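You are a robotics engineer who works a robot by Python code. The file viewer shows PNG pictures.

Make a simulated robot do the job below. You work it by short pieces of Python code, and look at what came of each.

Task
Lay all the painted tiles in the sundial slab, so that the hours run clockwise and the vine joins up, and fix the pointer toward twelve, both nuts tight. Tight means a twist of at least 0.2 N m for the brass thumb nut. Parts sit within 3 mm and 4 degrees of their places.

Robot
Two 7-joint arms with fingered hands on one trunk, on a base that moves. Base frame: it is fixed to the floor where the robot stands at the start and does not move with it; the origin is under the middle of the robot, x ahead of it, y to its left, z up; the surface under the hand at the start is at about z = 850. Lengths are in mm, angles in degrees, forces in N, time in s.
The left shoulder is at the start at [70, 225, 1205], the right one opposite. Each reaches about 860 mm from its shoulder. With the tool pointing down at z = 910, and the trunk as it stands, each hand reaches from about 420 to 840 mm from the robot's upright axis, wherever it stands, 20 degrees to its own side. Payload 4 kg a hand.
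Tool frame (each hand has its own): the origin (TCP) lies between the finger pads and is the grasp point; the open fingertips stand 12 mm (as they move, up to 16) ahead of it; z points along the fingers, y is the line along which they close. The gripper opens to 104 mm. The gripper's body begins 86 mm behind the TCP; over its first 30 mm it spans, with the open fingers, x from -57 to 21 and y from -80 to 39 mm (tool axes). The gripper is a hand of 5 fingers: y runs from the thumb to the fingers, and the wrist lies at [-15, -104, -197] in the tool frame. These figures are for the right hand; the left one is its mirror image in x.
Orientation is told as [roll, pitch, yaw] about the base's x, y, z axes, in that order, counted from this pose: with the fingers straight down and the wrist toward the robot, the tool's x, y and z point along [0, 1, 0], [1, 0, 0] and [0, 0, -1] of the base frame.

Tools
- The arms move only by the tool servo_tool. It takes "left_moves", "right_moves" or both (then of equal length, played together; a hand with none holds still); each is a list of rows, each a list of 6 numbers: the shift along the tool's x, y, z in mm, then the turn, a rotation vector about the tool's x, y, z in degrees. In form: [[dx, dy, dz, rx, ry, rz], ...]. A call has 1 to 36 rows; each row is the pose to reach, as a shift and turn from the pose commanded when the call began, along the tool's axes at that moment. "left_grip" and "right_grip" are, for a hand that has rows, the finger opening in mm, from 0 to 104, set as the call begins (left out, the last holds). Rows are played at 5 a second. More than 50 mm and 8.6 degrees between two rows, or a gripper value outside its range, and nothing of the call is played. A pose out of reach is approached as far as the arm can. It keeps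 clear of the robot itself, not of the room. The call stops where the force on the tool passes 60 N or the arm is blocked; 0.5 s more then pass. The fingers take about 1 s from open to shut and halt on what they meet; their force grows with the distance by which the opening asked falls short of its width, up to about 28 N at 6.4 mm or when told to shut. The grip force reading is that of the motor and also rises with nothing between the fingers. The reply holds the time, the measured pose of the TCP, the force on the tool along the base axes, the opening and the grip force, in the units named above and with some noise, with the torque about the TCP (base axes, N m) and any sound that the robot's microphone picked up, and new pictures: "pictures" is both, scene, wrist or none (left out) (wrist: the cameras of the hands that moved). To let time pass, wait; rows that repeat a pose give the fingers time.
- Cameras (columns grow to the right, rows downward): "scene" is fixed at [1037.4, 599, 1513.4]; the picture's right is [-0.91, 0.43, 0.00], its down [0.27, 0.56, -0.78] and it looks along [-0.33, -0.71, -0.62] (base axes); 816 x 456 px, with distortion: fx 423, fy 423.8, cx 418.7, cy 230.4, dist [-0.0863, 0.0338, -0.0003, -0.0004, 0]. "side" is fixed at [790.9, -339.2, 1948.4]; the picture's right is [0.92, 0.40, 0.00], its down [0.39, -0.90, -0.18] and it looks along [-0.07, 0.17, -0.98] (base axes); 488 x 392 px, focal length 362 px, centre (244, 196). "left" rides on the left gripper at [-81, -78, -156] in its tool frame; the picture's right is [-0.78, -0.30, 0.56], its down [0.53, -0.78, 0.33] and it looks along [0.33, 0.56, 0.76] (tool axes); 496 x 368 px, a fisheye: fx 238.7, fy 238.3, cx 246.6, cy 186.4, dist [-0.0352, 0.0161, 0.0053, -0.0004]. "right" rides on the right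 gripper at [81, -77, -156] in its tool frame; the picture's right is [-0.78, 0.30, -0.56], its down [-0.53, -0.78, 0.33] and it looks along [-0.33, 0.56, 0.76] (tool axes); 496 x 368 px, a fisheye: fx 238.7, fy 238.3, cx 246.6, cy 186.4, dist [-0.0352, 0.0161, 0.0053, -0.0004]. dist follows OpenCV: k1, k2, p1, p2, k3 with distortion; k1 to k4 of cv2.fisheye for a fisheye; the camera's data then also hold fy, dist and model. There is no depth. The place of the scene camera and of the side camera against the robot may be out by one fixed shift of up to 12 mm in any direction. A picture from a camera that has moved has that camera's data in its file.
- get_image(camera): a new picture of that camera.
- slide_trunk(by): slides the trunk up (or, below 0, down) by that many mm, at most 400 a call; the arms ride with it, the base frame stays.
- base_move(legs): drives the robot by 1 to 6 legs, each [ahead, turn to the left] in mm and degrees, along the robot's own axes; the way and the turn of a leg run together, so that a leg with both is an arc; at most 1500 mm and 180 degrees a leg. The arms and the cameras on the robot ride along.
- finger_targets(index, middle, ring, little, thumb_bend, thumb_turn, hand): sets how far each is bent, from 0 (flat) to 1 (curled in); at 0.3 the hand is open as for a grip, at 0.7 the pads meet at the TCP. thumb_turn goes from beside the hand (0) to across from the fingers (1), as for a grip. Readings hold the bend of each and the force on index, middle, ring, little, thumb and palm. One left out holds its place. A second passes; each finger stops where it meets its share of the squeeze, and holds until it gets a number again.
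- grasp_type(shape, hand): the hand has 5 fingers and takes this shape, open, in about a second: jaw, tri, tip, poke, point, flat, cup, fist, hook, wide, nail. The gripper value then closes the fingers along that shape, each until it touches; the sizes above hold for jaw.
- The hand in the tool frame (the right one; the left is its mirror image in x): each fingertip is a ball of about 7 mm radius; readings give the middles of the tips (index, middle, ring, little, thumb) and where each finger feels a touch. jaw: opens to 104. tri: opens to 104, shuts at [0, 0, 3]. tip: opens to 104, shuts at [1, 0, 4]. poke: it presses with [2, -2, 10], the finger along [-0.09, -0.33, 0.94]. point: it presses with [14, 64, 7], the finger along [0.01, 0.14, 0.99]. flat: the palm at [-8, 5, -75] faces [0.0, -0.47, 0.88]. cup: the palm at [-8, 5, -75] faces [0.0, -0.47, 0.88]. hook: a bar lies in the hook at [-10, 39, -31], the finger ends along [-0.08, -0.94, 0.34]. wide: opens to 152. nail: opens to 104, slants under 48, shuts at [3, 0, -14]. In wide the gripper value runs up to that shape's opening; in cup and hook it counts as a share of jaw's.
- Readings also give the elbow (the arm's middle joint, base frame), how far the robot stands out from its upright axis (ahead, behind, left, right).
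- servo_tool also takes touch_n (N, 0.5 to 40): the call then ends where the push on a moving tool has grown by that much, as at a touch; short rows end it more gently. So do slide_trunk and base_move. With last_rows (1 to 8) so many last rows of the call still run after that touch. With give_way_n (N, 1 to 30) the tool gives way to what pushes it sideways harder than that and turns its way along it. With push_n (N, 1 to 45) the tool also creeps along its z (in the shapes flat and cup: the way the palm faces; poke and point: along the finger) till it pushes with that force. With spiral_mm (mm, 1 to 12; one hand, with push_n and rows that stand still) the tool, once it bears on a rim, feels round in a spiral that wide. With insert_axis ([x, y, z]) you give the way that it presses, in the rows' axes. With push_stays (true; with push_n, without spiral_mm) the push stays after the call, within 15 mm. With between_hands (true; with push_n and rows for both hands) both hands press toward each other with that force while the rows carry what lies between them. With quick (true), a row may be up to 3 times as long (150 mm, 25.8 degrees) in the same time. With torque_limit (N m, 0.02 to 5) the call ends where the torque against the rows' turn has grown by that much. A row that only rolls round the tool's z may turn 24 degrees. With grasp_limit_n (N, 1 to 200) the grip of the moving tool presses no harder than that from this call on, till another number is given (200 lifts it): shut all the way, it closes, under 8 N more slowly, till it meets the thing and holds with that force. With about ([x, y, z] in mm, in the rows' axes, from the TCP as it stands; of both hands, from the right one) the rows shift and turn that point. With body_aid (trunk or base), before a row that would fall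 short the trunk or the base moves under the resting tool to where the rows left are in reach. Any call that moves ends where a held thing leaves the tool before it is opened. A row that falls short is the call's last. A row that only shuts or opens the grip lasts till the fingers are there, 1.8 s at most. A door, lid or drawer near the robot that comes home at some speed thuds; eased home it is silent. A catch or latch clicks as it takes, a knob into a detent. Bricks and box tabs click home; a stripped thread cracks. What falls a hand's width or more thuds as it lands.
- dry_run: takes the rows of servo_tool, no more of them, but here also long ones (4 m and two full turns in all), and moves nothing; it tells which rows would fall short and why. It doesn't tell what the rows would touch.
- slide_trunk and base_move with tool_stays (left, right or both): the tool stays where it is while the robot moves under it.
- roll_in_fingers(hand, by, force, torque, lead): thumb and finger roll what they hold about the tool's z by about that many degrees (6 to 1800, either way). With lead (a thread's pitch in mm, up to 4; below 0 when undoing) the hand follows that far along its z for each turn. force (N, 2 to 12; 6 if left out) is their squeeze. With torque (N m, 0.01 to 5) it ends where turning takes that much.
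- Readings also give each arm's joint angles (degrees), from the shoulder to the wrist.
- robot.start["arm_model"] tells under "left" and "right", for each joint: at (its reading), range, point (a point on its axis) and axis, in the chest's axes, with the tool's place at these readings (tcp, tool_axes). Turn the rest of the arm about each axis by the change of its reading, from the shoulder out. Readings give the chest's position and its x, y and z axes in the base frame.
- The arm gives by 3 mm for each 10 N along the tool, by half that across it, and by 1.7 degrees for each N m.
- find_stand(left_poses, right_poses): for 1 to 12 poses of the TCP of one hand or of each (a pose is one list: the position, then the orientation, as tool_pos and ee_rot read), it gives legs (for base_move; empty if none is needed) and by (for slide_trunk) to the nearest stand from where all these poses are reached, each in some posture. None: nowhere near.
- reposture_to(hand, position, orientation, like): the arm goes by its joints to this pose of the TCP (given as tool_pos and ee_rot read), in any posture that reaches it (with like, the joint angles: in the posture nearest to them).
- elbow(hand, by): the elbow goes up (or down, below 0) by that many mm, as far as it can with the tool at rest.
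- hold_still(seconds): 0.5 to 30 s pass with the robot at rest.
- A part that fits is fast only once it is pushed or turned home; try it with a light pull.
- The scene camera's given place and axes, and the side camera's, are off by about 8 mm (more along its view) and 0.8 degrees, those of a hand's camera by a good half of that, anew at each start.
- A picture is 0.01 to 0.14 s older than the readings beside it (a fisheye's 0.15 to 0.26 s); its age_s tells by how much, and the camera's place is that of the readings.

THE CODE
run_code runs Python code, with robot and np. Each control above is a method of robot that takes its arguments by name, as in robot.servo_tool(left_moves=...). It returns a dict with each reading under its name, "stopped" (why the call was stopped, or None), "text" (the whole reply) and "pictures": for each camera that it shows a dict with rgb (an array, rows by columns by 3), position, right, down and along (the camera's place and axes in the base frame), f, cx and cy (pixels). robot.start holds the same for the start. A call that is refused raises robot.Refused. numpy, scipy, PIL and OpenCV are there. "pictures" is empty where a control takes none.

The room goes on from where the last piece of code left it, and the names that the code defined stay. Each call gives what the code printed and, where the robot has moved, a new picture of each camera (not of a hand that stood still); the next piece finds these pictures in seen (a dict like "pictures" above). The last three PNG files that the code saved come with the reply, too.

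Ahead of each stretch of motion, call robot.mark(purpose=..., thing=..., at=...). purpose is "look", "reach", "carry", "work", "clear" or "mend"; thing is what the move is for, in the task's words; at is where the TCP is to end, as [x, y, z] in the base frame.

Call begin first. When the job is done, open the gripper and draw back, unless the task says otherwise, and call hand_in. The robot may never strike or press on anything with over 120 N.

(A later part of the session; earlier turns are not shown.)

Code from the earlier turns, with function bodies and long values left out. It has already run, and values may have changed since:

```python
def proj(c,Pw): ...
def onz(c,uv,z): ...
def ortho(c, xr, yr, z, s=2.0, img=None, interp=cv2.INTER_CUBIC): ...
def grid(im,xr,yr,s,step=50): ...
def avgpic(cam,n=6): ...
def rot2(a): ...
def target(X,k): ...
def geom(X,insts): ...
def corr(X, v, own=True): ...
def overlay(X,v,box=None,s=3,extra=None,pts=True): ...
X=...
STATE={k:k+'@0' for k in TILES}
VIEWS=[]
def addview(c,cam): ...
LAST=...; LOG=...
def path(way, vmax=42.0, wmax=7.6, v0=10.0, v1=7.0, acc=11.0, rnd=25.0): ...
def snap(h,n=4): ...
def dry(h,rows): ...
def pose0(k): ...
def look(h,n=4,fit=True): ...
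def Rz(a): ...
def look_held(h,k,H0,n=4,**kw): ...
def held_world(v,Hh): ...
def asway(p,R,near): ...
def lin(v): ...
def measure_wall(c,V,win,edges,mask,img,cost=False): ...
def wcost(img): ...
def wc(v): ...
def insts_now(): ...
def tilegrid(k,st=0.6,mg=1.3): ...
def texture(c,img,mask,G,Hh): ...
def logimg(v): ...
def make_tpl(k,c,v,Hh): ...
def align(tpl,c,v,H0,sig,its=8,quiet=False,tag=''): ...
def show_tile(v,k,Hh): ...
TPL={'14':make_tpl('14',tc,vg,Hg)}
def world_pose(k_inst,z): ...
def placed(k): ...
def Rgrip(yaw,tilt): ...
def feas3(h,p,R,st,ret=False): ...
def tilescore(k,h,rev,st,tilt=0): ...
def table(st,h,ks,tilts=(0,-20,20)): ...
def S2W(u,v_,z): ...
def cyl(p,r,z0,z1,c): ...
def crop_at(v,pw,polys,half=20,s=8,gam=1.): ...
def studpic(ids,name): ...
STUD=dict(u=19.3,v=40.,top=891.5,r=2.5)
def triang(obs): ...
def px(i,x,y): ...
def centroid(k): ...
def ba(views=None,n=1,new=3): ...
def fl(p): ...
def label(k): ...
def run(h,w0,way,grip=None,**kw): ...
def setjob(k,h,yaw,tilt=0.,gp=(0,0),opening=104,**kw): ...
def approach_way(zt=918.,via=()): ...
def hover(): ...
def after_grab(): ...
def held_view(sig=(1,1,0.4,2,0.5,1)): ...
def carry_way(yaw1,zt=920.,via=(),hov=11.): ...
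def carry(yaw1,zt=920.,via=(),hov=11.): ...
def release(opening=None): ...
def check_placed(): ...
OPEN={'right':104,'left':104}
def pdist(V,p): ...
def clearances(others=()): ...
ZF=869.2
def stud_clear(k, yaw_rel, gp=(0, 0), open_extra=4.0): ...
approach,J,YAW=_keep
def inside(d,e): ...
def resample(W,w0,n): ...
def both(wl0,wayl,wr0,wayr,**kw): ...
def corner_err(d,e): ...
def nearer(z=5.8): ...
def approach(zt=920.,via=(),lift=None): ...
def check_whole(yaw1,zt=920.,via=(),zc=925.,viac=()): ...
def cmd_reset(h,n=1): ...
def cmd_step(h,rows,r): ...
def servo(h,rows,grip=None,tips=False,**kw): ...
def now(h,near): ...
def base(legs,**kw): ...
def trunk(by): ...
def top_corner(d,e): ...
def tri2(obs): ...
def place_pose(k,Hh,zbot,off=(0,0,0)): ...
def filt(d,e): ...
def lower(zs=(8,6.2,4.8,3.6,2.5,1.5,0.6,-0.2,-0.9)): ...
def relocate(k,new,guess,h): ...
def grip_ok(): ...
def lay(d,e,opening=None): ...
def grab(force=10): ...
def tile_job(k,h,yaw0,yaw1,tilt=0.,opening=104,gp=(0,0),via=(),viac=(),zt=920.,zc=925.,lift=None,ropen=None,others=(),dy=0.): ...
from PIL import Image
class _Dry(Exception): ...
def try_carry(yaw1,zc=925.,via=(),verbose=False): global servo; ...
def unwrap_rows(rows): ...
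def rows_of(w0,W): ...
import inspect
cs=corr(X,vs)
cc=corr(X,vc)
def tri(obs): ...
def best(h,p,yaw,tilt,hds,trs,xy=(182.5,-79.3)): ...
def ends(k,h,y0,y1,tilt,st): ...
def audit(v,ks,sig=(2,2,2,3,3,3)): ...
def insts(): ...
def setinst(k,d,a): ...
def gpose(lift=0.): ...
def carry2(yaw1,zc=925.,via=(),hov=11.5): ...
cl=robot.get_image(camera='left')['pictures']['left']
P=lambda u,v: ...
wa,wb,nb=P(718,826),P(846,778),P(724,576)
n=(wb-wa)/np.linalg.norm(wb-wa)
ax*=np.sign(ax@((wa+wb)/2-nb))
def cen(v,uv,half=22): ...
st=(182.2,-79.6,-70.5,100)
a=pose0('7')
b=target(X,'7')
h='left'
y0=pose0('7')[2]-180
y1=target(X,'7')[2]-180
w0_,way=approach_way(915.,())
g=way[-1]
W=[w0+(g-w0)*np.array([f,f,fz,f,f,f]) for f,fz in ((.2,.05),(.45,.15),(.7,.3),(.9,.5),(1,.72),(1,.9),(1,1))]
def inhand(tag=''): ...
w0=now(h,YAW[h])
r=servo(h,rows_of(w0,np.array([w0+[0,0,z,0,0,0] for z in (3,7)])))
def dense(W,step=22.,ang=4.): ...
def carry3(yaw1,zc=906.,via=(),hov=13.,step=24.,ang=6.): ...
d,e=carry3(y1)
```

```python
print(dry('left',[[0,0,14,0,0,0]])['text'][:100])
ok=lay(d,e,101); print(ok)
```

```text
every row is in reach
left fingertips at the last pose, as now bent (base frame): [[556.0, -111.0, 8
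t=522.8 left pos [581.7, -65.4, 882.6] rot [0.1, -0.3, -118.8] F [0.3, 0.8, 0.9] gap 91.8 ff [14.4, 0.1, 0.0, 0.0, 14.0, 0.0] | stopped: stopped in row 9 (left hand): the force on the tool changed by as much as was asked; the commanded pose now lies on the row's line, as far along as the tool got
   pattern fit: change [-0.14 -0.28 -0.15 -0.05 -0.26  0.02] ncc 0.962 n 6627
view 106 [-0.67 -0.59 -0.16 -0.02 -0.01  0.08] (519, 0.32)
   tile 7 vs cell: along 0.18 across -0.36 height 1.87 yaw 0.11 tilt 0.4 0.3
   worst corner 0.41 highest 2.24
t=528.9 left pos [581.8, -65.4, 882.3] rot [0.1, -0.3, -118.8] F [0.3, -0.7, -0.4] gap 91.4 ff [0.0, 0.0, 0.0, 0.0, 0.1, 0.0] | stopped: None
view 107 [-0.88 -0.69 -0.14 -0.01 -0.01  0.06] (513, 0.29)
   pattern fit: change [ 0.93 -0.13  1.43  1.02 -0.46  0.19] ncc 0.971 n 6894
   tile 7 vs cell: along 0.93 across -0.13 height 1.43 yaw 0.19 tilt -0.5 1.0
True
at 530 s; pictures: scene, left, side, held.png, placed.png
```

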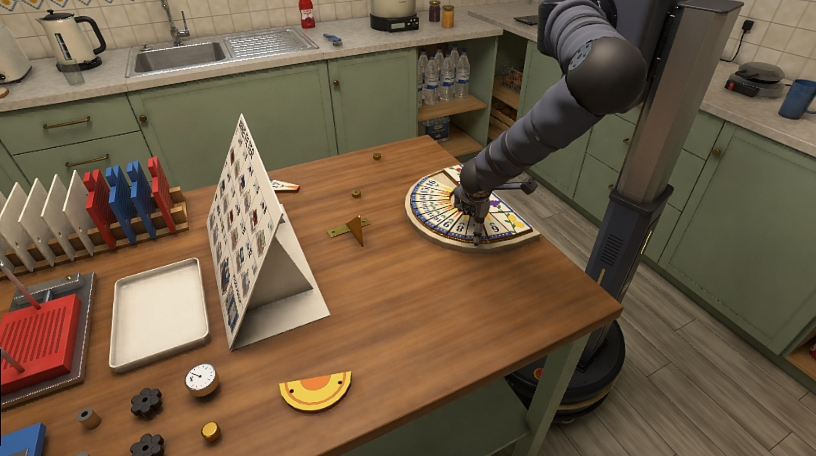

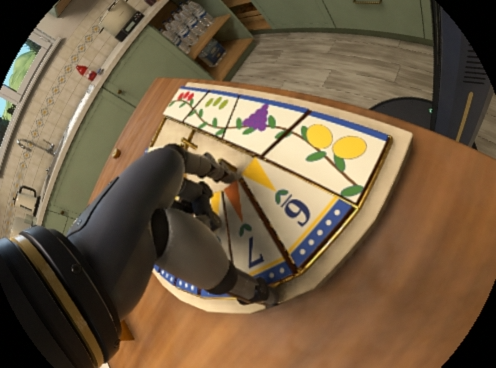

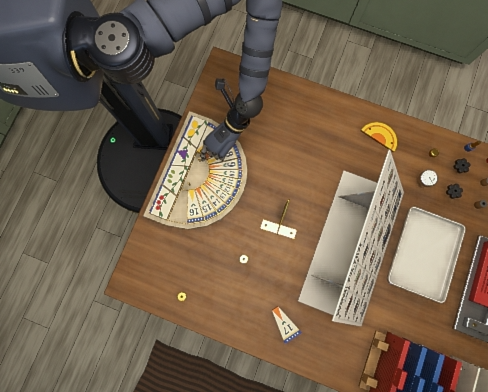

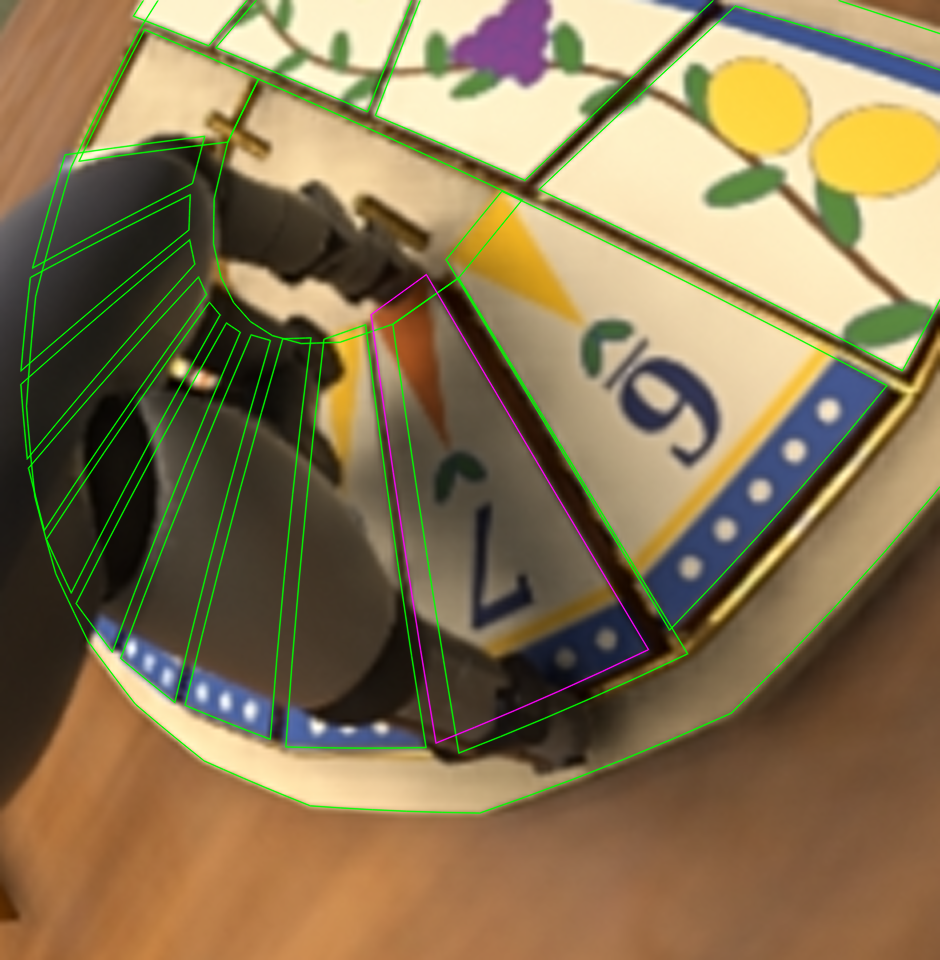

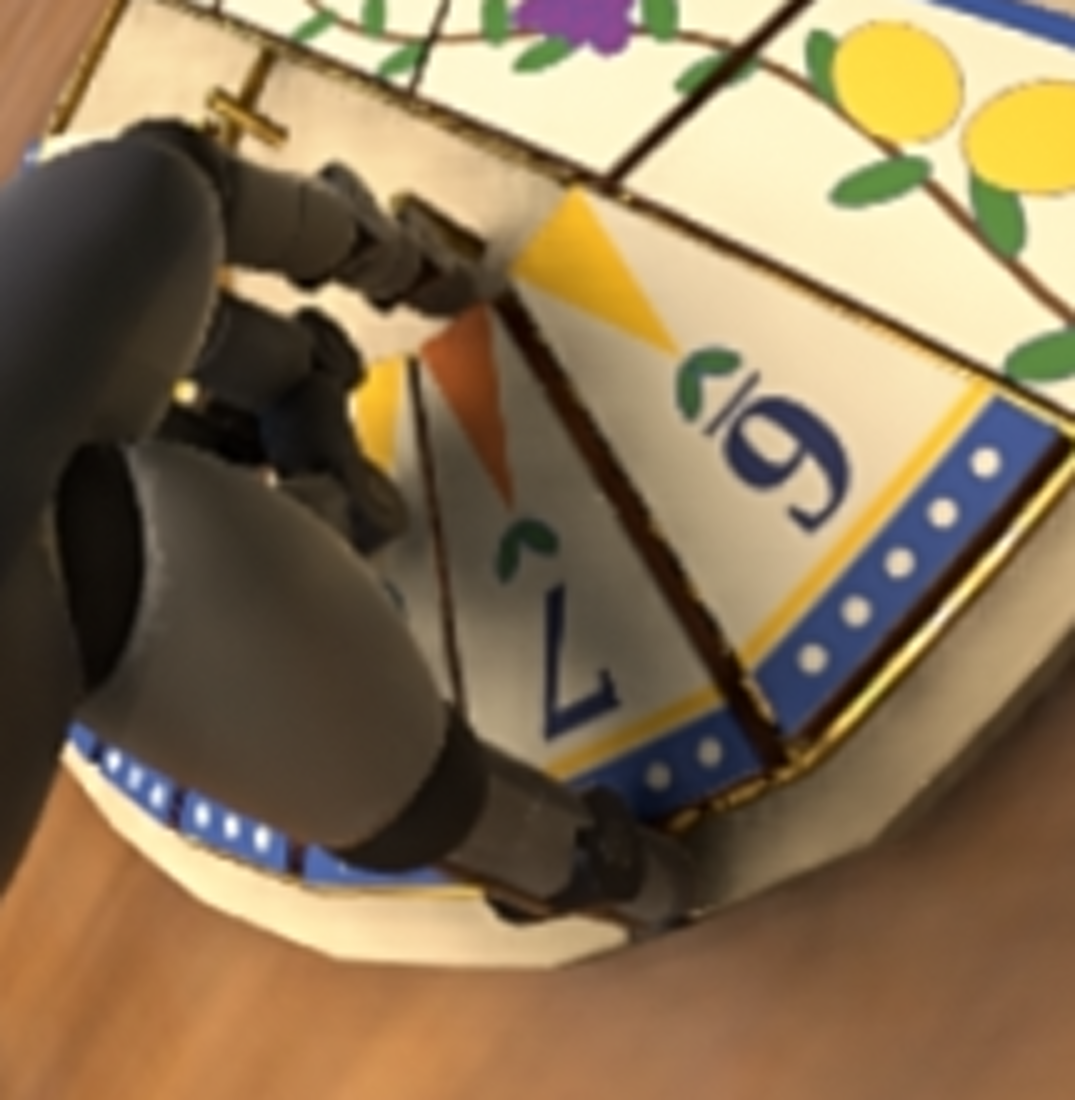

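```python
Jsave=dict(J); st=(182.2,-79.6,-70.5,100)
print(robot.start['arm_model']['left'] if False else [ (j['range']) for j in robot.start['arm_model']['left']['joints']] if 'joints' in robot.start['arm_model']['left'] else robot.start['arm_model']['left'].keys())
for t in (10.,0.,-5.,-10.,-15.,-20.):
    setjob('17','left',pose0('17')[2],t,(0,0),104,dy=0.)
    try: check_whole(-77.2,920.,[(720,-260,925,.4)],910.,()); s='ok'
    except Exception as e: s='no'
    print(t,s,ends('17','left',-34.7,-77.2,t,st))
J.clear(); J.update(Jsave)
```

```text
dict_keys(['at', 'range', 'point', 'axis', 'slides', 'tcp', 'tool_axes'])
DRY: left hand would fall short: row 9 (row 9: joint 4 at its end (1 is at the shoulder); short by 6.0 mm and 1.0 degrees; another posture of the arm reaches the last pose; with body_aid the robot looks for a place from which the rows are in reach)
left fingertips at the last pose, as now bent (base frame): [[563.0, -328.0, 882.0], [549.0, -269.0, 931.0], [564.0, -262.0, 942.0], [573.0, -259.0, 951.0], [538.0, -216.0, 882.0]]
10.0 no (34, 0)
0.0 ok (35, 2)
-5.0 ok (34, 4)
-10.0 ok (32, 6)
-15.0 ok (30, 8)
-20.0 ok (26, 11)
at 533 s; pictures: scene, side
```

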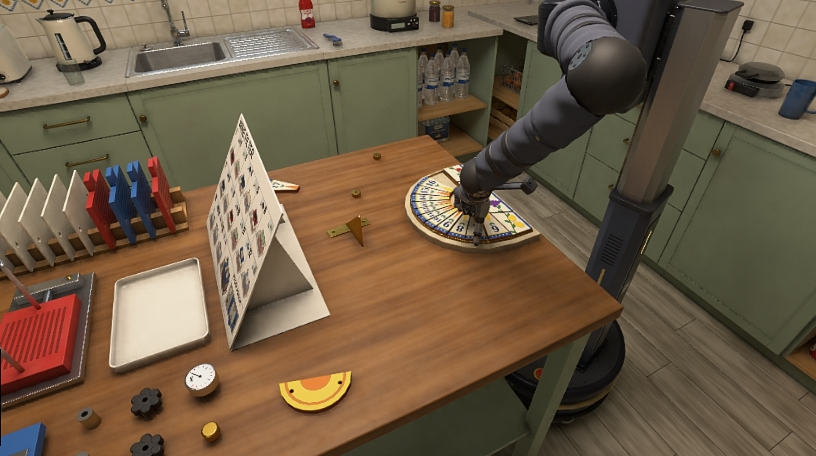

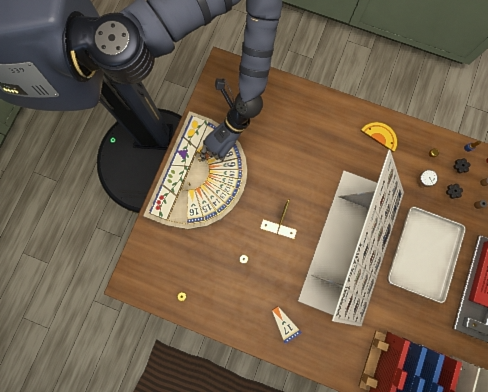

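```python
h='left'; OPEN[h]=101
setjob('17',h,pose0('17')[2],-5.,(0,0),104,dy=0.)
approach(922.,[(720,-260,925,.4)],lift=26); clearances(); grab(14); grip_ok()
robot.mark(purpose='carry',thing='tile 17',at=fl(np.r_[target(X,'17')[:2],882]))
w0=now(h,YAW[h]); r=servo(h,rows_of(w0,np.array([w0+[0,0,z,0,0,0] for z in (3,7)])))
print(J['Hg'][0])
for i in range(2):
    held_view(); print('   H',J['H'][0].round(2))
```

```text
t=535.6 left pos [581.5, -66.0, 911.1] rot [0.1, -0.3, -119.0] F [0.3, 0.6, 0.0] gap 91.4 ff [0.0, 0.1, 0.0, 0.0, 0.0, 0.0] | stopped: None
t=540.4 left pos [964.4, -462.1, 879.7] rot [-5.2, 0.2, -35.0] F [-0.1, 0.3, -0.7] gap 102.0 ff [0.0, 0.0, 0.0, 0.0, 0.0, 0.1] | stopped: None
   rows 19 q [61.3, 54.4, -87.3, 39.9, 79.8, -28.5, 32.7] elbow [721.2, -160.3, 1208.6]
view 108 [-1.28  1.04 -0.15  0.23  0.09  0.  ] (83, 0.14)
   hover: tile [ 964.23 -463.07  -34.72] moved [-0.06 -0.05  0.02] good edge pts 83 of 83 to go [ 1.39  0.7  20.07]
   tips [-0.2 58.1  2.3] [ -0.6 -59.5   2.4] clearance index/thumb {'17': (np.float64(3.8), np.float64(3.9))} ball z 857.5 857.4
   track-seen [ 0.1 -0.7  0.5]
t=544.6 left pos [966.0, -462.5, 860.0] rot [-5.1, -0.3, -34.7] F [0.0, 0.4, 1.0] gap 102.0 ff [0.1, 0.0, 0.0, 0.0, 0.0, 0.0] | stopped: None
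t=546.2 left pos [963.8, -463.5, 861.1] rot [-5.1, -0.5, -34.6] F [0.5, 0.6, 2.4] gap 92.6 ff [14.2, 0.1, 0.0, 0.1, 13.4, 0.0] | stopped: None
   tips [0.0, 53.3, 3.0] [-0.1, -55.0, 3.4]
view 109 [0. 0. 0. 0. 0. 0.] (0, 0)
   pattern fit: change [-0.03 -1.08 -0.34 -0.19 -0.13 -0.21] ncc 0.969 n 8159
   in hand [-0.04 -0.04  1.79]
   tips below the top by 1.55, off line by -0.79
t=547.9 left pos [964.2, -462.7, 865.3] rot [-5.2, -0.3, -34.5] F [-0.6, -0.1, 0.3] gap 92.5 ff [14.1, 0.0, 0.0, 0.1, 14.1, 0.1] | stopped: None
[-0.04261181 -0.03725976  1.79139964]
   pattern fit: change [-0.23 -0.22 -0.15 -0.45  0.63 -0.1 ] ncc 0.966 n 8239
view 110 [0. 0. 0. 0. 0. 0.] (0, 0)
   tile 17 vs cell: along 276.00 across 360.52 height -15.25 yaw 42.27 tilt 0.7 -0.8
   H [-0.25 -0.27  1.96]
   pattern fit: change [-0.23 -0.22 -0.16 -0.45  0.63 -0.09] ncc 0.966 n 8239
view 111 [0. 0. 0. 0. 0. 0.] (0, 0)
   tile 17 vs cell: along 276.01 across 360.53 height -15.27 yaw 42.27 tilt 0.7 -0.8
   H [-0.25 -0.27  1.97]
at 551 s; pictures: scene, left, side, hover.png, held.png
```

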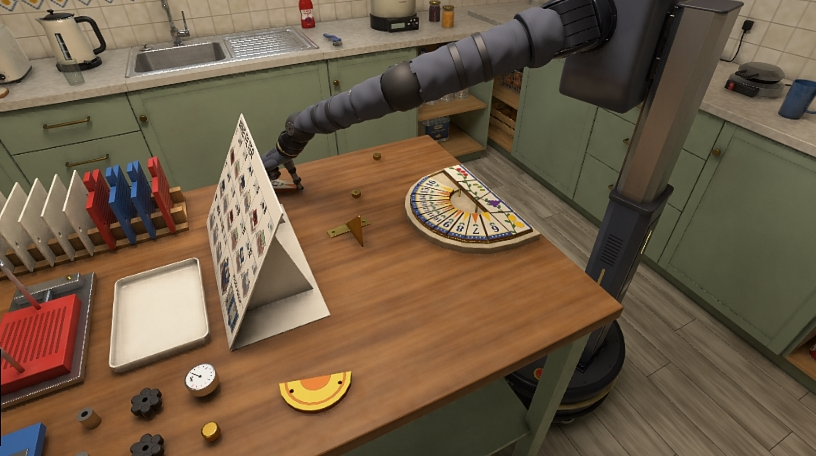

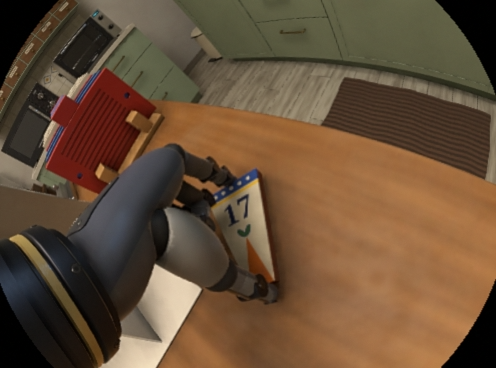

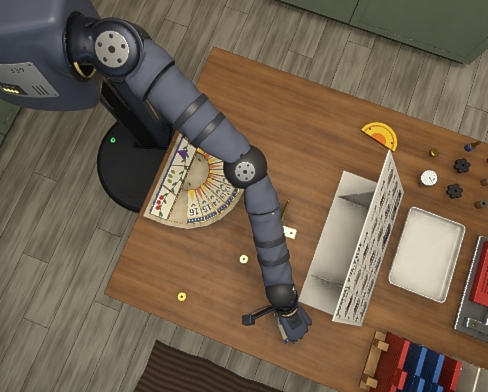

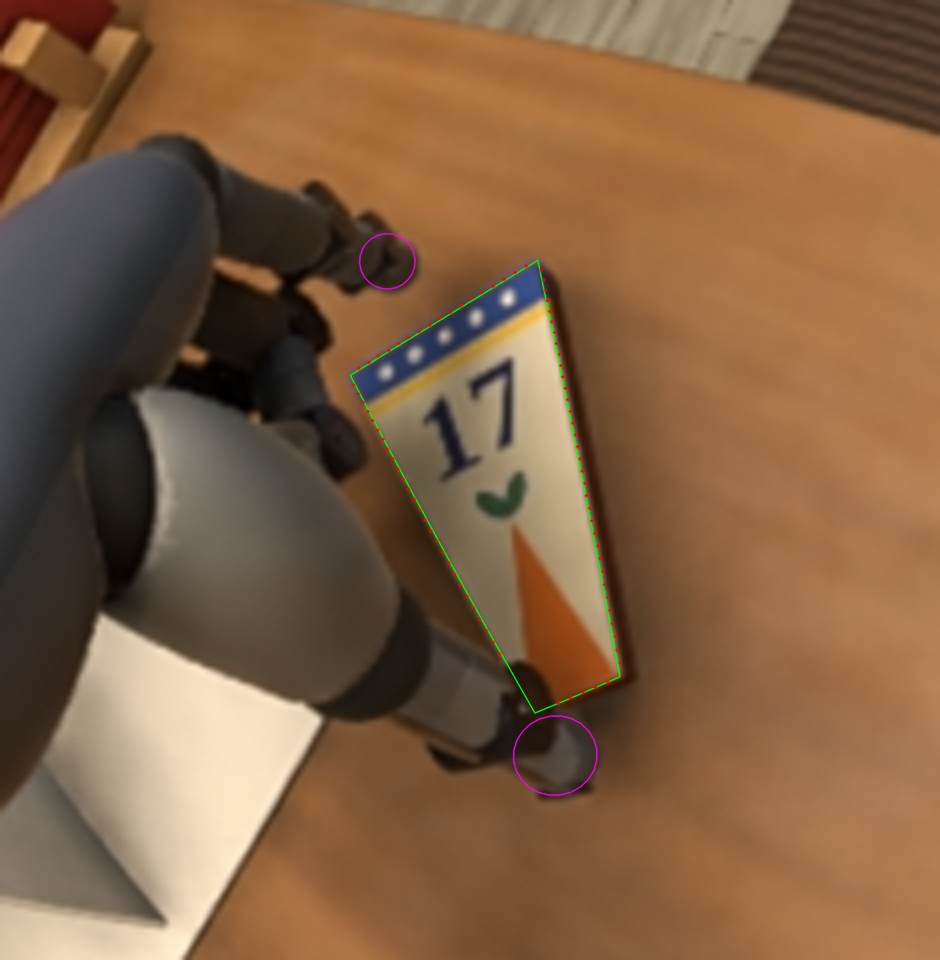

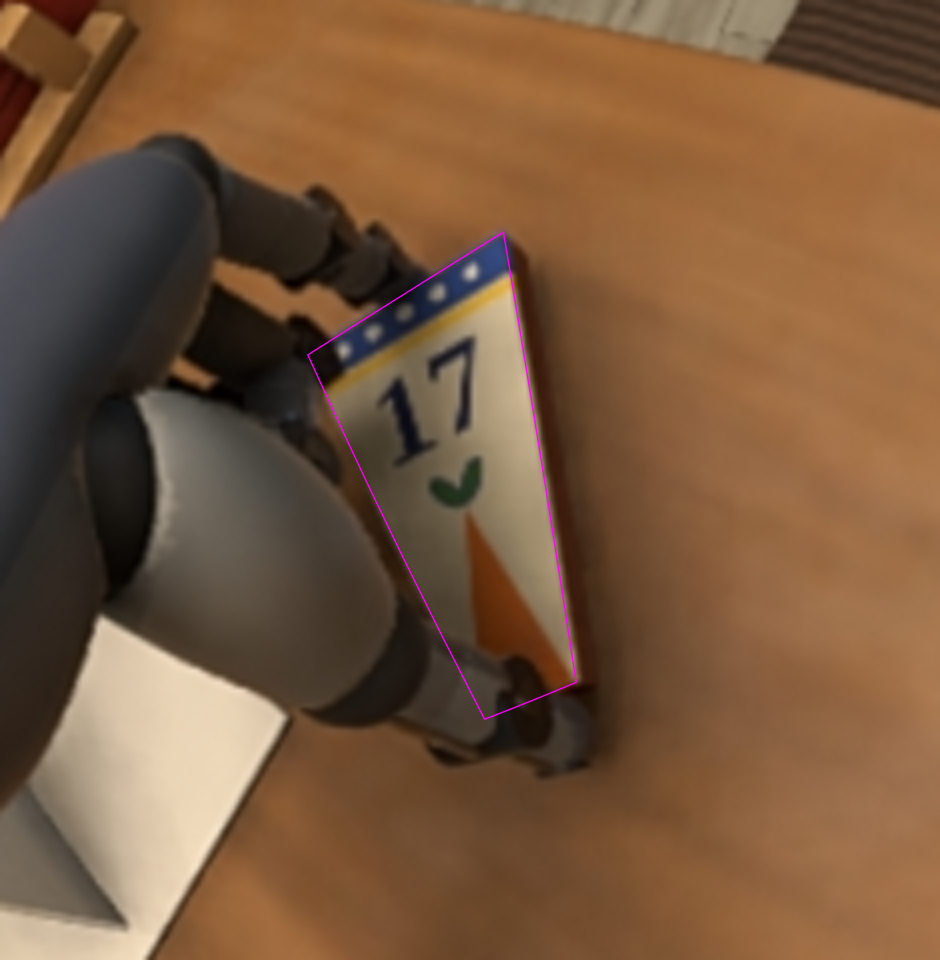

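```python
d,e=carry3(-77.2,step=28.); print(J['H'][0]); print(dry('left',[[0,0,14,0,0,0]])['text'][:60])
ok=lay(d,e,101); print(ok)
```

```text
21 [[ 965.  -462.7  906.    -5.    -0.1  -34.5]
 [ 551.4 -273.3  906.    -4.4   -1.1  -76.8]
 [ 551.4 -273.3  894.1   -4.4   -1.1  -76.8]]
t=557.8 left pos [551.8, -272.2, 895.1] rot [-4.2, -1.0, -76.8] F [0.0, -0.1, -0.9] gap 93.8 ff [13.2, 0.0, 0.0, 0.1, 12.6, 0.0] | stopped: None
   q [37.9, 85.9, -97.8, 136.5, -10.9, -43.9, 95.1] [732.8, 12.4, 1274.5]
   pattern fit: change [-0.95 -0.92 -0.41  0.2   0.37  0.45] ncc 0.939 n 8247
view 112 [ 0.74  0.06 -0.02  0.14 -0.21 -0.08] (461, 0.25)
   tile 17 vs cell: along -1.44 across -1.08 height 13.60 yaw 0.61 tilt -0.3 0.8
[-0.92295015 -0.99507774  2.26558254]
every row is in reach
left fingertips at the last pose, as n
t=563.2 left pos [551.8, -274.3, 884.0] rot [-5.3, -0.6, -77.3] F [-0.2, 0.5, 1.0] gap 93.8 ff [12.9, 0.0, 0.0, 0.0, 13.2, 0.1] | stopped: stopped in row 9 (left hand): the force on the tool changed by as much as was asked; the commanded pose now lies on the row's line, as far along as the tool got
   pattern fit: change [-1.27 -1.02 -0.5   0.45  0.5   0.43] ncc 0.948 n 8267
view 113 [ 0.06  0.27  1.06 -0.04 -0.08 -0.16] (460, 0.22)
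   tile 17 vs cell: along 0.24 across -0.40 height 1.29 yaw 0.12 tilt 0.2 0.0
   worst corner 0.44 highest 1.46
t=569.1 left pos [551.7, -274.3, 884.0] rot [-5.3, -0.8, -77.3] F [-0.6, -0.6, -0.6] gap 94.2 ff [0.0, 0.0, 0.0, 0.0, 0.0, 0.0] | stopped: None
view 114 [ 0.11  0.24  1.05 -0.05 -0.08 -0.15] (450, 0.22)
   pattern fit: change [ 0.61  0.54 -0.69 -0.07 -0.3  -0.42] ncc 0.979 n 8533
   tile 17 vs cell: along 0.61 across 0.54 height -0.69 yaw -0.42 tilt -0.3 -0.1
True
at 570 s; pictures: scene, left, side, held.png, placed.png
```

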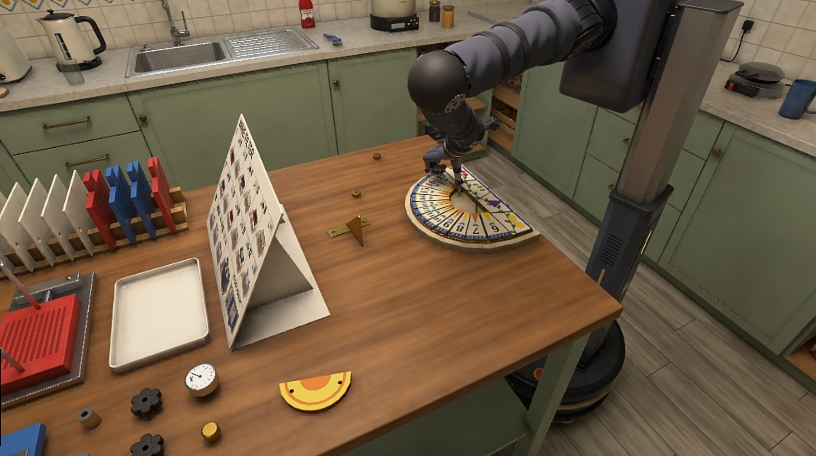

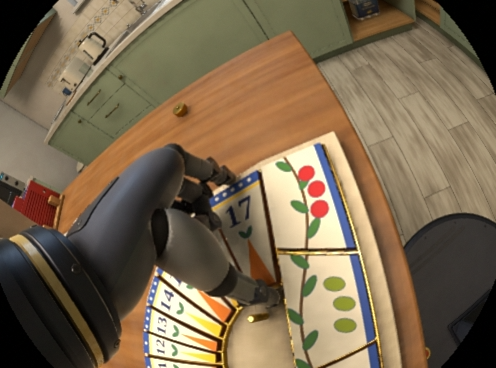

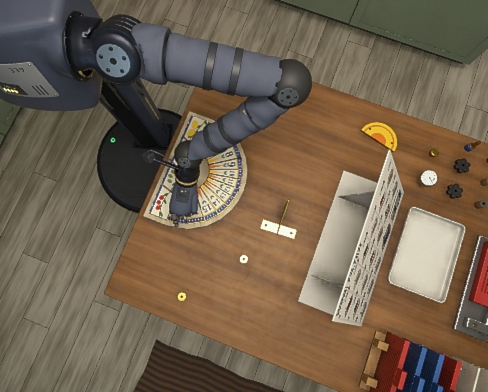

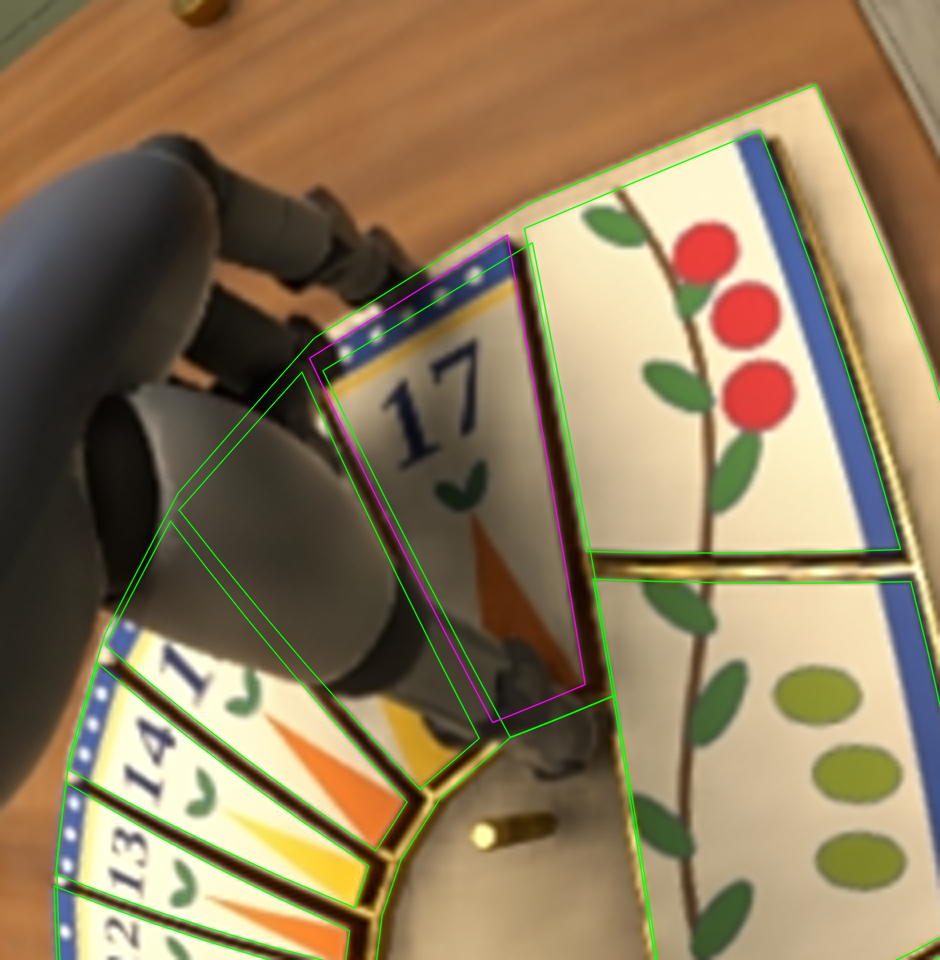

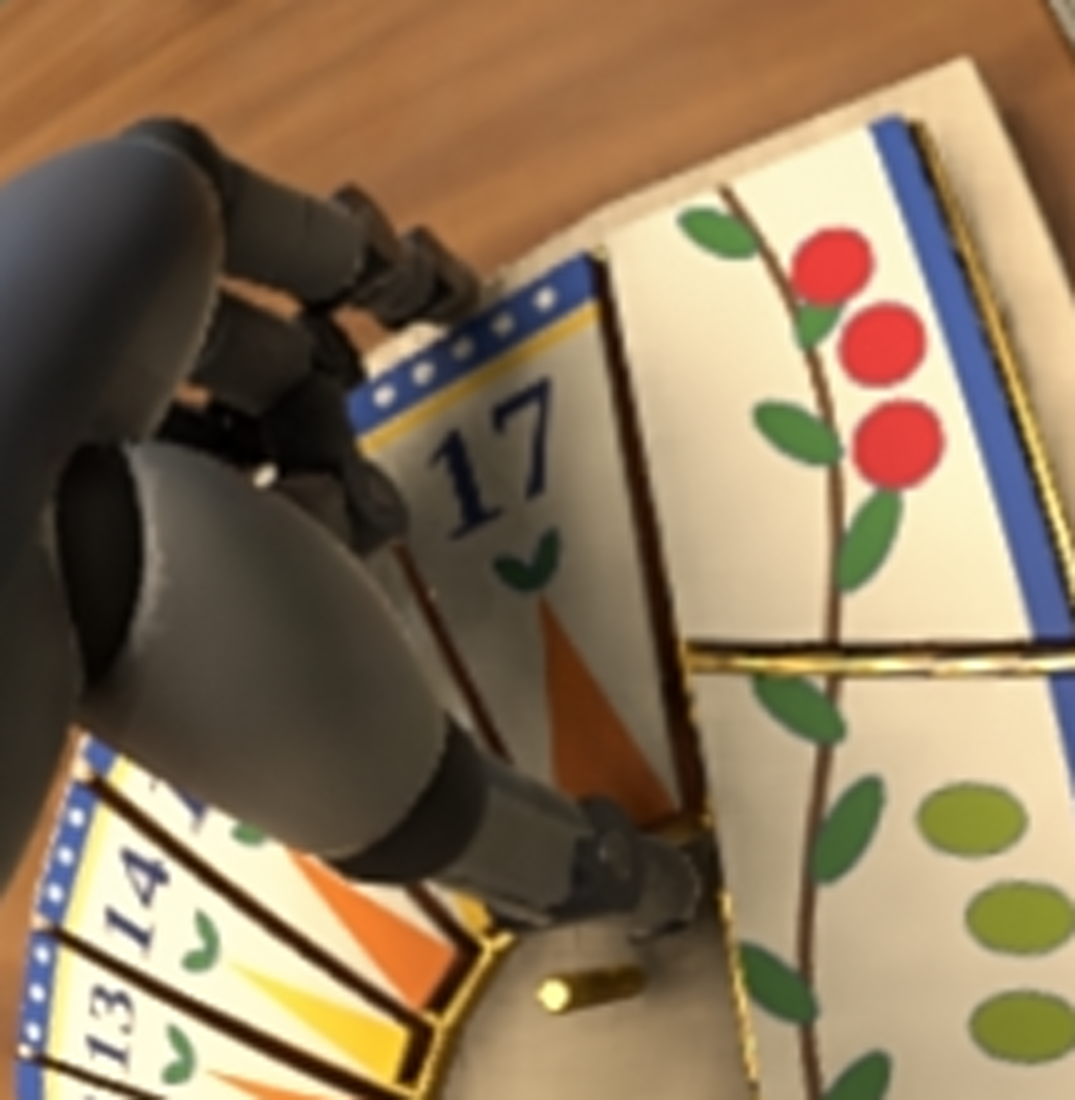

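```python
a=pose0('sun'); b=target(X,'sun'); print(a,b,type(TPL['sun']),TPL['sun'].keys() if isinstance(TPL['sun'],dict) else [getattr(x,'shape',x) for x in TPL['sun']])
for y in (-79,0,80,160,240):
    o=[]
    for tilt in (10,15,20,25,30,35):
        bb=best('left',(a[0],a[1],860),a[2]-180,tilt,range(-90,-20,10),(-100,-50,0),xy=(186,y))[0]
        if bb[0]>0: o.append((tilt,bb))
    print(y,o)
for tilt in (0,-10,-15,-20):
    print('R pick',tilt,best('right',(a[0],a[1],860),a[2],tilt,range(30,100,10),(0,50,100)),'place',best('right',(b[0],b[1],885),b[2],tilt,range(-40,40,10),(50,100))[:3])
# best views of the sun
cand=[]
for v in VIEWS:
    if v['cam'] in('left','right'):
        c=corr(X,v); p=np.r_[a[:2],859.3]; dv=p-np.array(c['position']); uv=proj(c,p[None])[0]
        if 10<uv[0]<486 and 10<uv[1]<358 and dv@np.array(c['along'])>0: cand.append((round(float(np.linalg.norm(dv))),v['id'],uv.round().tolist()))
print(sorted(cand)[:12])
```

```text
Traceback (most recent call last):
  File "code104", line 1, in <module>
    a=pose0('sun'); b=target(X,'sun'); print(a,b,type(TPL['sun']),TPL['sun'].keys() if isinstance(TPL['sun'],dict) else [getattr(x,'shape',x) for x in TPL['sun']])
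                                                      ~~~^^^^^^^
KeyError: 'sun'
at 570 s; pictures: none, as the robot has not moved
```

```python
a=pose0('sun'); b=target(X,'sun'); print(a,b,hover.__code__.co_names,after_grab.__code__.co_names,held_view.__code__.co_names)
t=TPL['17']; print(type(t),{k:getattr(x,'shape',x) for k,x in t.items()} if isinstance(t,dict) else [getattr(x,'shape',x) for x in t])
for y in (-79,0,80,160,240):
    o=[]
    for tilt in (10,15,20,25,30,35):
        bb=best('left',(a[0],a[1],860),a[2]-180,tilt,range(-90,-20,10),(-100,-50,0),xy=(186,y))[0]
        if bb[0]>0: o.append((tilt,bb))
    print(y,o)
for tilt in (0,-10,-15,-20):
    print('R pick',tilt,best('right',(a[0],a[1],860),a[2],tilt,range(30,100,10),(0,50,100)),'place',best('right',(b[0],b[1],885),b[2],tilt,range(-40,40,10),(50,100))[:3])
cand=[]
for v in VIEWS:
    if v['cam'] in('left','right'):
        c=corr(X,v); p=np.r_[a[:2],859.3]; dv=p-np.array(c['position']); uv=proj(c,p[None])[0]
        if 10<uv[0]<486 and 10<uv[1]<358 and dv@np.array(c['along'])>0: cand.append((round(float(np.linalg.norm(dv))),v['id'],uv.round().tolist()))
print(sorted(cand)[:12]); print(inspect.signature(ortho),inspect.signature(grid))
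V=geom(X,['sun@0'])['sun@0'][:,:2]; print(((V-a[:2])@rot2(a[2])).round(1).tolist())
```

```text
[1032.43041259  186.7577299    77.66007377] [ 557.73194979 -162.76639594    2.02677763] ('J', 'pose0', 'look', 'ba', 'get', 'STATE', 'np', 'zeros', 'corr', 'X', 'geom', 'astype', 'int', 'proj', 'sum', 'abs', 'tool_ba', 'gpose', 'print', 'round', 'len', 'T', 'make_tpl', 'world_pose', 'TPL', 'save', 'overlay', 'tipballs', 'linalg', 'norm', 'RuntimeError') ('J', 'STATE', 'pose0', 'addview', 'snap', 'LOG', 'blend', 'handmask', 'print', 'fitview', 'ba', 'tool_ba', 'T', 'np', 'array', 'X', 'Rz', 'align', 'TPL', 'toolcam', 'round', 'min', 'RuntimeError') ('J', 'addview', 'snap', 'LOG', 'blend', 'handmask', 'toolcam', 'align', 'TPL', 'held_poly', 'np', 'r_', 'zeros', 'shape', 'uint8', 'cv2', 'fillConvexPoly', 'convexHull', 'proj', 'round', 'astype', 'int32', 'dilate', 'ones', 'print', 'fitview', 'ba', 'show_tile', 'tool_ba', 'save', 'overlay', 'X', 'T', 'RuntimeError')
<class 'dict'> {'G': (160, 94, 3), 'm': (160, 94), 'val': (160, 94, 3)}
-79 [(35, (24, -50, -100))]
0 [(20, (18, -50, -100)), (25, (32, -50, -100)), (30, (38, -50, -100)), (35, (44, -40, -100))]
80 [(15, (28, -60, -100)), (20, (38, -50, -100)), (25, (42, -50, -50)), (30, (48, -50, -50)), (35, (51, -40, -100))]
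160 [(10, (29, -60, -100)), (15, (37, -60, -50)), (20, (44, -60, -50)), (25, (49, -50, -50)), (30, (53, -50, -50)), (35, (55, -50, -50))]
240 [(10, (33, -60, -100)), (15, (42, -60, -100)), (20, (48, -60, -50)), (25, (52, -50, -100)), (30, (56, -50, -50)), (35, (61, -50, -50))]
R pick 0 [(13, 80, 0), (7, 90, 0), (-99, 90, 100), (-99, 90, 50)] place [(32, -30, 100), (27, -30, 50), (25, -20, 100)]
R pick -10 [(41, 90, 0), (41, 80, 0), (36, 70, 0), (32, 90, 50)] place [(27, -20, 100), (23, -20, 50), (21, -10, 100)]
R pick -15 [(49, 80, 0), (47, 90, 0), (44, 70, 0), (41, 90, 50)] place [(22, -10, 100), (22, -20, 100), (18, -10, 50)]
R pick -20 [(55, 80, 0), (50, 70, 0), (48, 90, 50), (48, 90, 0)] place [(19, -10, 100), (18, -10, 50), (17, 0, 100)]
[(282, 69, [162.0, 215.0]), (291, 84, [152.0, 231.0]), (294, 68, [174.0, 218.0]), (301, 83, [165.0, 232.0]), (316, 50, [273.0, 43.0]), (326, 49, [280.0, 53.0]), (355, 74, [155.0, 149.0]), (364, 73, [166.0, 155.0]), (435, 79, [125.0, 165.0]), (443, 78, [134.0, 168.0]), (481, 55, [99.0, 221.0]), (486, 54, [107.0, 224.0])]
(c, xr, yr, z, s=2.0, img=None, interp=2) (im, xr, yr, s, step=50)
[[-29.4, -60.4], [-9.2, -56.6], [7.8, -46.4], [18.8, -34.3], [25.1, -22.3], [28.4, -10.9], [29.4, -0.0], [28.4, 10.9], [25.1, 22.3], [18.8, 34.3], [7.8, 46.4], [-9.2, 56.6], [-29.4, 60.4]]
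at 570 s; pictures: none, as the robot has not moved
```

```python
print(robot.start['arm_model']['left']['range'],STUD)
def f(p,y,t,st,dz=(0,40)): return round(float(min(feas3('left',(p[0],p[1],p[2]+z),Rgrip(y,t),st) for z in dz)))
for y in (60,100,140):
  for hd in (-50,-60,-70,-80):
    for tr in (-80,-20):
        st=(184,y,hd,tr)
        print(y,hd,tr,'sun',[(f((a[0],a[1],860),-102.3,t,st),f((b[0],b[1],888),-178,t,st)) for t in (10,15,20)],'ptr',f((844,-180,885),7,0,st),f((585,-162,915),-88,0,st),
              'nuts',f((788,-342,860),-70,0,st),f((665,-512,860),-70,0,st),'studL',[f((544,-123,895),q,0,st,(0,20)) for q in (0,-30,-90)],'studR',[f((547,-203,895),q,0,st,(0,20)) for q in (-180,-140)])
```

```text
[[-66.0, 170.0], [-23.0, 147.0], [-147.0, 147.0], [2.0, 144.0], [-164.0, 164.0], [-115.0, 115.0], [-172.0, 172.0]] {'u': 19.3, 'v': 40.0, 'top': 891.5, 'r': 2.5}
60 -50 -80 sun [(-99, 32), (16, 29), (32, 26)] ptr 27 10 nuts 58 -40 studL [5, -4, -1] studR [35, 30]
60 -50 -20 sun [(-99, 33), (-99, 30), (22, 27)] ptr 31 10 nuts 59 -40 studL [7, -1, 1] studR [39, 31]
60 -60 -80 sun [(-99, 24), (19, 21), (31, 19)] ptr 23 2 nuts 59 46 studL [-3, -11, -8] studR [36, 21]
60 -60 -20 sun [(-99, 25), (-99, 22), (24, 20)] ptr 27 3 nuts 61 44 studL [-1, -9, -5] studR [37, 23]
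60 -70 -80 sun [(-99, 17), (-99, 15), (25, 12)] ptr 19 -3 nuts 50 54 studL [-11, -19, -13] studR [28, 14]
60 -70 -20 sun [(-99, 18), (-99, 16), (9, 14)] ptr 24 -3 nuts 52 58 studL [-8, -16, -10] studR [29, 16]
60 -80 -80 sun [(-99, 12), (-99, 10), (-99, 8)] ptr 25 -7 nuts 44 54 studL [-18, -26, -16] studR [21, 9]
60 -80 -20 sun [(-99, 13), (-99, 11), (-99, 10)] ptr 24 -7 nuts 46 60 studL [-15, -21, -13] studR [23, 11]
100 -50 -80 sun [(-99, 39), (26, 36), (38, 33)] ptr 29 16 nuts 54 -99 studL [13, 4, 5] studR [34, 37]
100 -50 -20 sun [(-99, 40), (12, 37), (30, 34)] ptr 30 16 nuts 52 -99 studL [13, 6, 7] studR [39, 38]
100 -60 -80 sun [(-99, 30), (30, 27), (35, 24)] ptr 28 8 nuts 60 36 studL [5, -4, -2] studR [38, 28]
100 -60 -20 sun [(-99, 31), (20, 28), (33, 26)] ptr 30 8 nuts 64 33 studL [7, -2, 0] studR [42, 30]
100 -70 -80 sun [(-99, 23), (25, 20), (24, 18)] ptr 20 2 nuts 56 55 studL [-3, -12, -9] studR [35, 20]
100 -70 -20 sun [(-99, 24), (8, 21), (29, 19)] ptr 29 2 nuts 59 54 studL [-1, -9, -6] studR [36, 22]
100 -80 -80 sun [(-99, 17), (-99, 15), (17, 12)] ptr 23 -3 nuts 50 56 studL [-11, -19, -13] studR [28, 14]
100 -80 -20 sun [(-99, 18), (-99, 16), (-99, 14)] ptr 22 -3 nuts 52 61 studL [-8, -16, -10] studR [29, 16]
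140 -50 -80 sun [(8, 41), (31, 42), (41, 40)] ptr 32 23 nuts 45 -99 studL [21, 12, 12] studR [35, 45]
140 -50 -20 sun [(-99, 46), (21, 44), (35, 41)] ptr 33 23 nuts 42 -99 studL [17, 13, 13] studR [39, 46]
140 -60 -80 sun [(23, 37), (36, 34), (38, 31)] ptr 28 14 nuts 60 -99 studL [13, 3, 4] studR [36, 35]
140 -60 -20 sun [(-99, 38), (29, 35), (39, 32)] ptr 32 15 nuts 59 -99 studL [13, 5, 6] studR [40, 37]
140 -70 -80 sun [(20, 29), (28, 26), (28, 23)] ptr 24 7 nuts 57 43 studL [5, -4, -3] studR [37, 27]
140 -70 -20 sun [(-99, 30), (26, 27), (33, 25)] ptr 28 8 nuts 63 37 studL [7, -2, -1] studR [41, 29]
140 -80 -80 sun [(-99, 23), (20, 20), (23, 18)] ptr 22 2 nuts 58 58 studL [-3, -12, -9] studR [35, 20]
140 -80 -20 sun [(-99, 24), (-99, 21), (24, 19)] ptr 26 2 nuts 60 56 studL [-1, -9, -6] studR [36, 22]
at 570 s; pictures: none, as the robot has not moved
```

```python
h='left'; w0=now(h,YAW[h])
W=np.array([w0+[0,0,z,0,0,0] for z in (7,20,36,46)])
print(dry(h,rows_of(w0,W))['text'][:150])
robot.mark(purpose='clear',thing='tile 17',at=fl(W[-1][:3]))
r=servo(h,rows_of(w0,W))
v=look(h); o=audit(v,['17','cherry','olive','12','11','13'])
assert r['left_tool_pos'][2]>922
robot.mark(purpose='reach',thing='sun tile',at=fl(np.r_[pose0('sun')[:2],861]))
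r=base([[0,-19.5],[-188,0],[0,30]])
print(YAW,r['left_joint angles'],r['stopped'])
```

```text
every row is in reach
left fingertips at the last pose, as now bent (base frame): [[565.0, -329.0, 926.0], [563.0, -267.0, 975.0], [580.0, -260.0, 982
t=573.2 left pos [551.1, -274.8, 928.2] rot [-5.3, -0.8, -77.3] F [0.5, 0.1, 1.3] gap 94.2 ff [0.0, 0.0, 0.1, 0.0, 0.0, 0.0] | stopped: None
view 115 [ 1.89  0.94  0.45  0.17 -0.45 -0.1 ] (550, 0.32)
   17pattern fit: change [ 0.7   0.6  -1.46 -0.14 -0.89 -0.42] ncc 0.975 n 9054
   cherrypattern fit: change [ 0.48 -0.85 -0.57 -0.68 -0.03  0.35] ncc 0.993 n 10459
   olivepattern fit: change [-0.87  0.35 -0.6   0.04  1.07  0.14] ncc 0.984 n 9882
   12pattern fit: change [ 2.11  0.34 -1.72 -0.53 -0.72 -0.16] ncc 0.947 n 3386
   11pattern fit: change [ 3.1   0.7  -3.03 -1.48 -0.82 -0.21] ncc 0.961 n 2650
   13pattern fit: change [ 0.89  0.72 -1.85 -0.31 -0.86 -0.29] ncc 0.974 n 3962
t=578.7 left pos [464.9, -197.6, 926.7] rot [-5.3, -0.8, -96.9] F [0.2, -0.1, 0.0] gap 94.1 ff [0.0, 0.0, 0.0, 0.0, 0.0, 0.0] | stopped: stopped in leg 3: the robot was blocked (the scanner: something stands in the base's way); the commanded pose is now the measured one
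t=578.7 right pos [-219.3, -318.7, 1128.0] rot [0.2, 0.0, -75.3] F [-0.6, 0.8, -0.3] gap 90.4 ff [0.0, 0.0, 0.0, 0.0, 0.1, 0.0] | stopped: stopped in leg 3: the robot was blocked (the scanner: something stands in the base's way); the commanded pose is now the measured one
   base [182.0, 111.5, -90.4] [495.0, 270.0, 623.0, 621.0] [181.5, 108.5, 1308.8]
{'right': -75.4, 'left': np.float64(-96.72622925091811)} [39.9, 90.8, -94.5, 140.8, -2.9, -41.8, 89.7] stopped in leg 3: the robot was blocked (the scanner: something stands in the base's way); the commanded pose is now the measured one
at 579 s; pictures: scene, right, left, side
```

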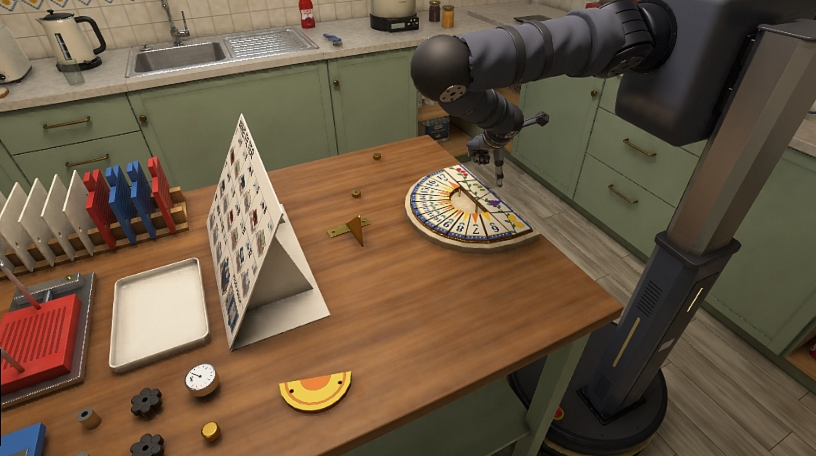

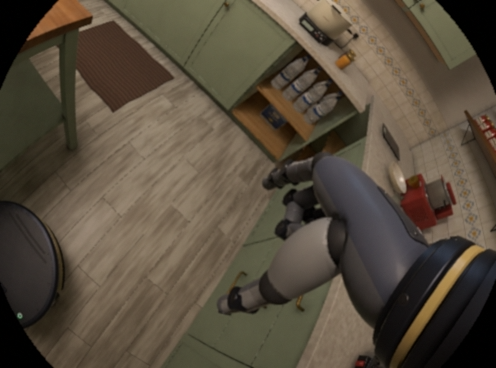

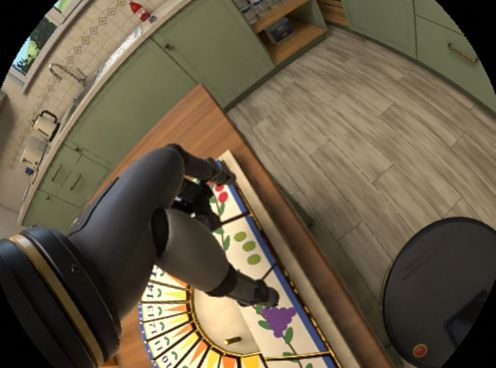

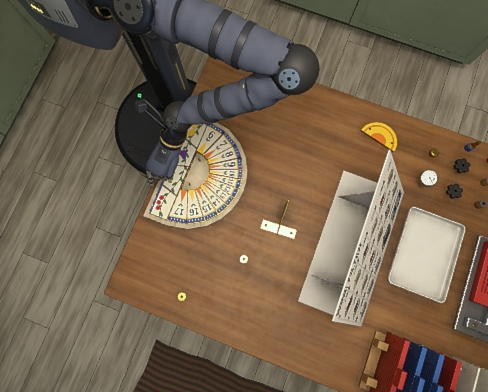

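```python
print(LOG[-1]['text'][-900:])
print('corner',tri([(cc,np.array((621.5,309))),(cs,np.array((213,47.)))]), onz(cc,np.array((621.5,309)),849.3), onz(cc,np.array((428.,135.5)),849.3))
c=avgpic('scene',4); im=np.clip(c['rgb'],0,255).astype(np.uint8)
g=(255*(im[290:456,470:680]/255.)**0.6).astype(np.uint8)
Image.fromarray(g).resize((210*6,166*6),Image.LANCZOS).save('/tmp/leg.png')
```

```text
-219.3, -318.7, 1128.0]
right_ee_rot: [0.2, 0.0, -75.3]
right_ft_force: [-0.6, 0.8, -0.3]
right_moment: [0.03, 0.0, 0.01]
right_finger_gap: 90.4
right_grip_force: 0.2
right_shape: tip
right_bend: [0.32, 0.93, 0.95, 0.96, 0.35, 0.97]
right_finger forces: [0.0, 0.0, 0.0, 0.0, 0.1, 0.0]
right_fingertips: [[0.3, 57.8, 1.5], [-9.2, -3.9, -47.8], [-24.7, -7.0, -54.2], [-36.2, -8.1, -62.1], [0.0, -59.4, 1.0]]
right_joint angles: [51.7, 100.5, -52.9, 122.9, 87.8, -49.5, 12.5]
right_elbow: [-372.4, 68.6, 1345.3]
trunk travel left (down, up): [-804.0, 136.0]
robot x, y, heading: [182.0, 111.5, -90.4]
stands out: [495.0, 270.0, 623.0, 621.0]
chest position: [181.5, 108.5, 1308.8]
chest axes: [[-0.0044, -1.0, 0.0], [1.0, -0.0044, 0.0], [0.0, 0.0, 1.0]]
stops so far: 1
stopped in leg 3: the robot was blocked (the scanner: something stands in the base's way); the commanded pose is now the measured one
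corner (array([417.34654169, 256.82783311, 839.04826394]), [0.76, 0.76]) [[427.86470938 261.79466071 849.3       ]] [[ 452.80769261 -583.11433454  849.3       ]]
at 581 s; pictures: leg.png
```

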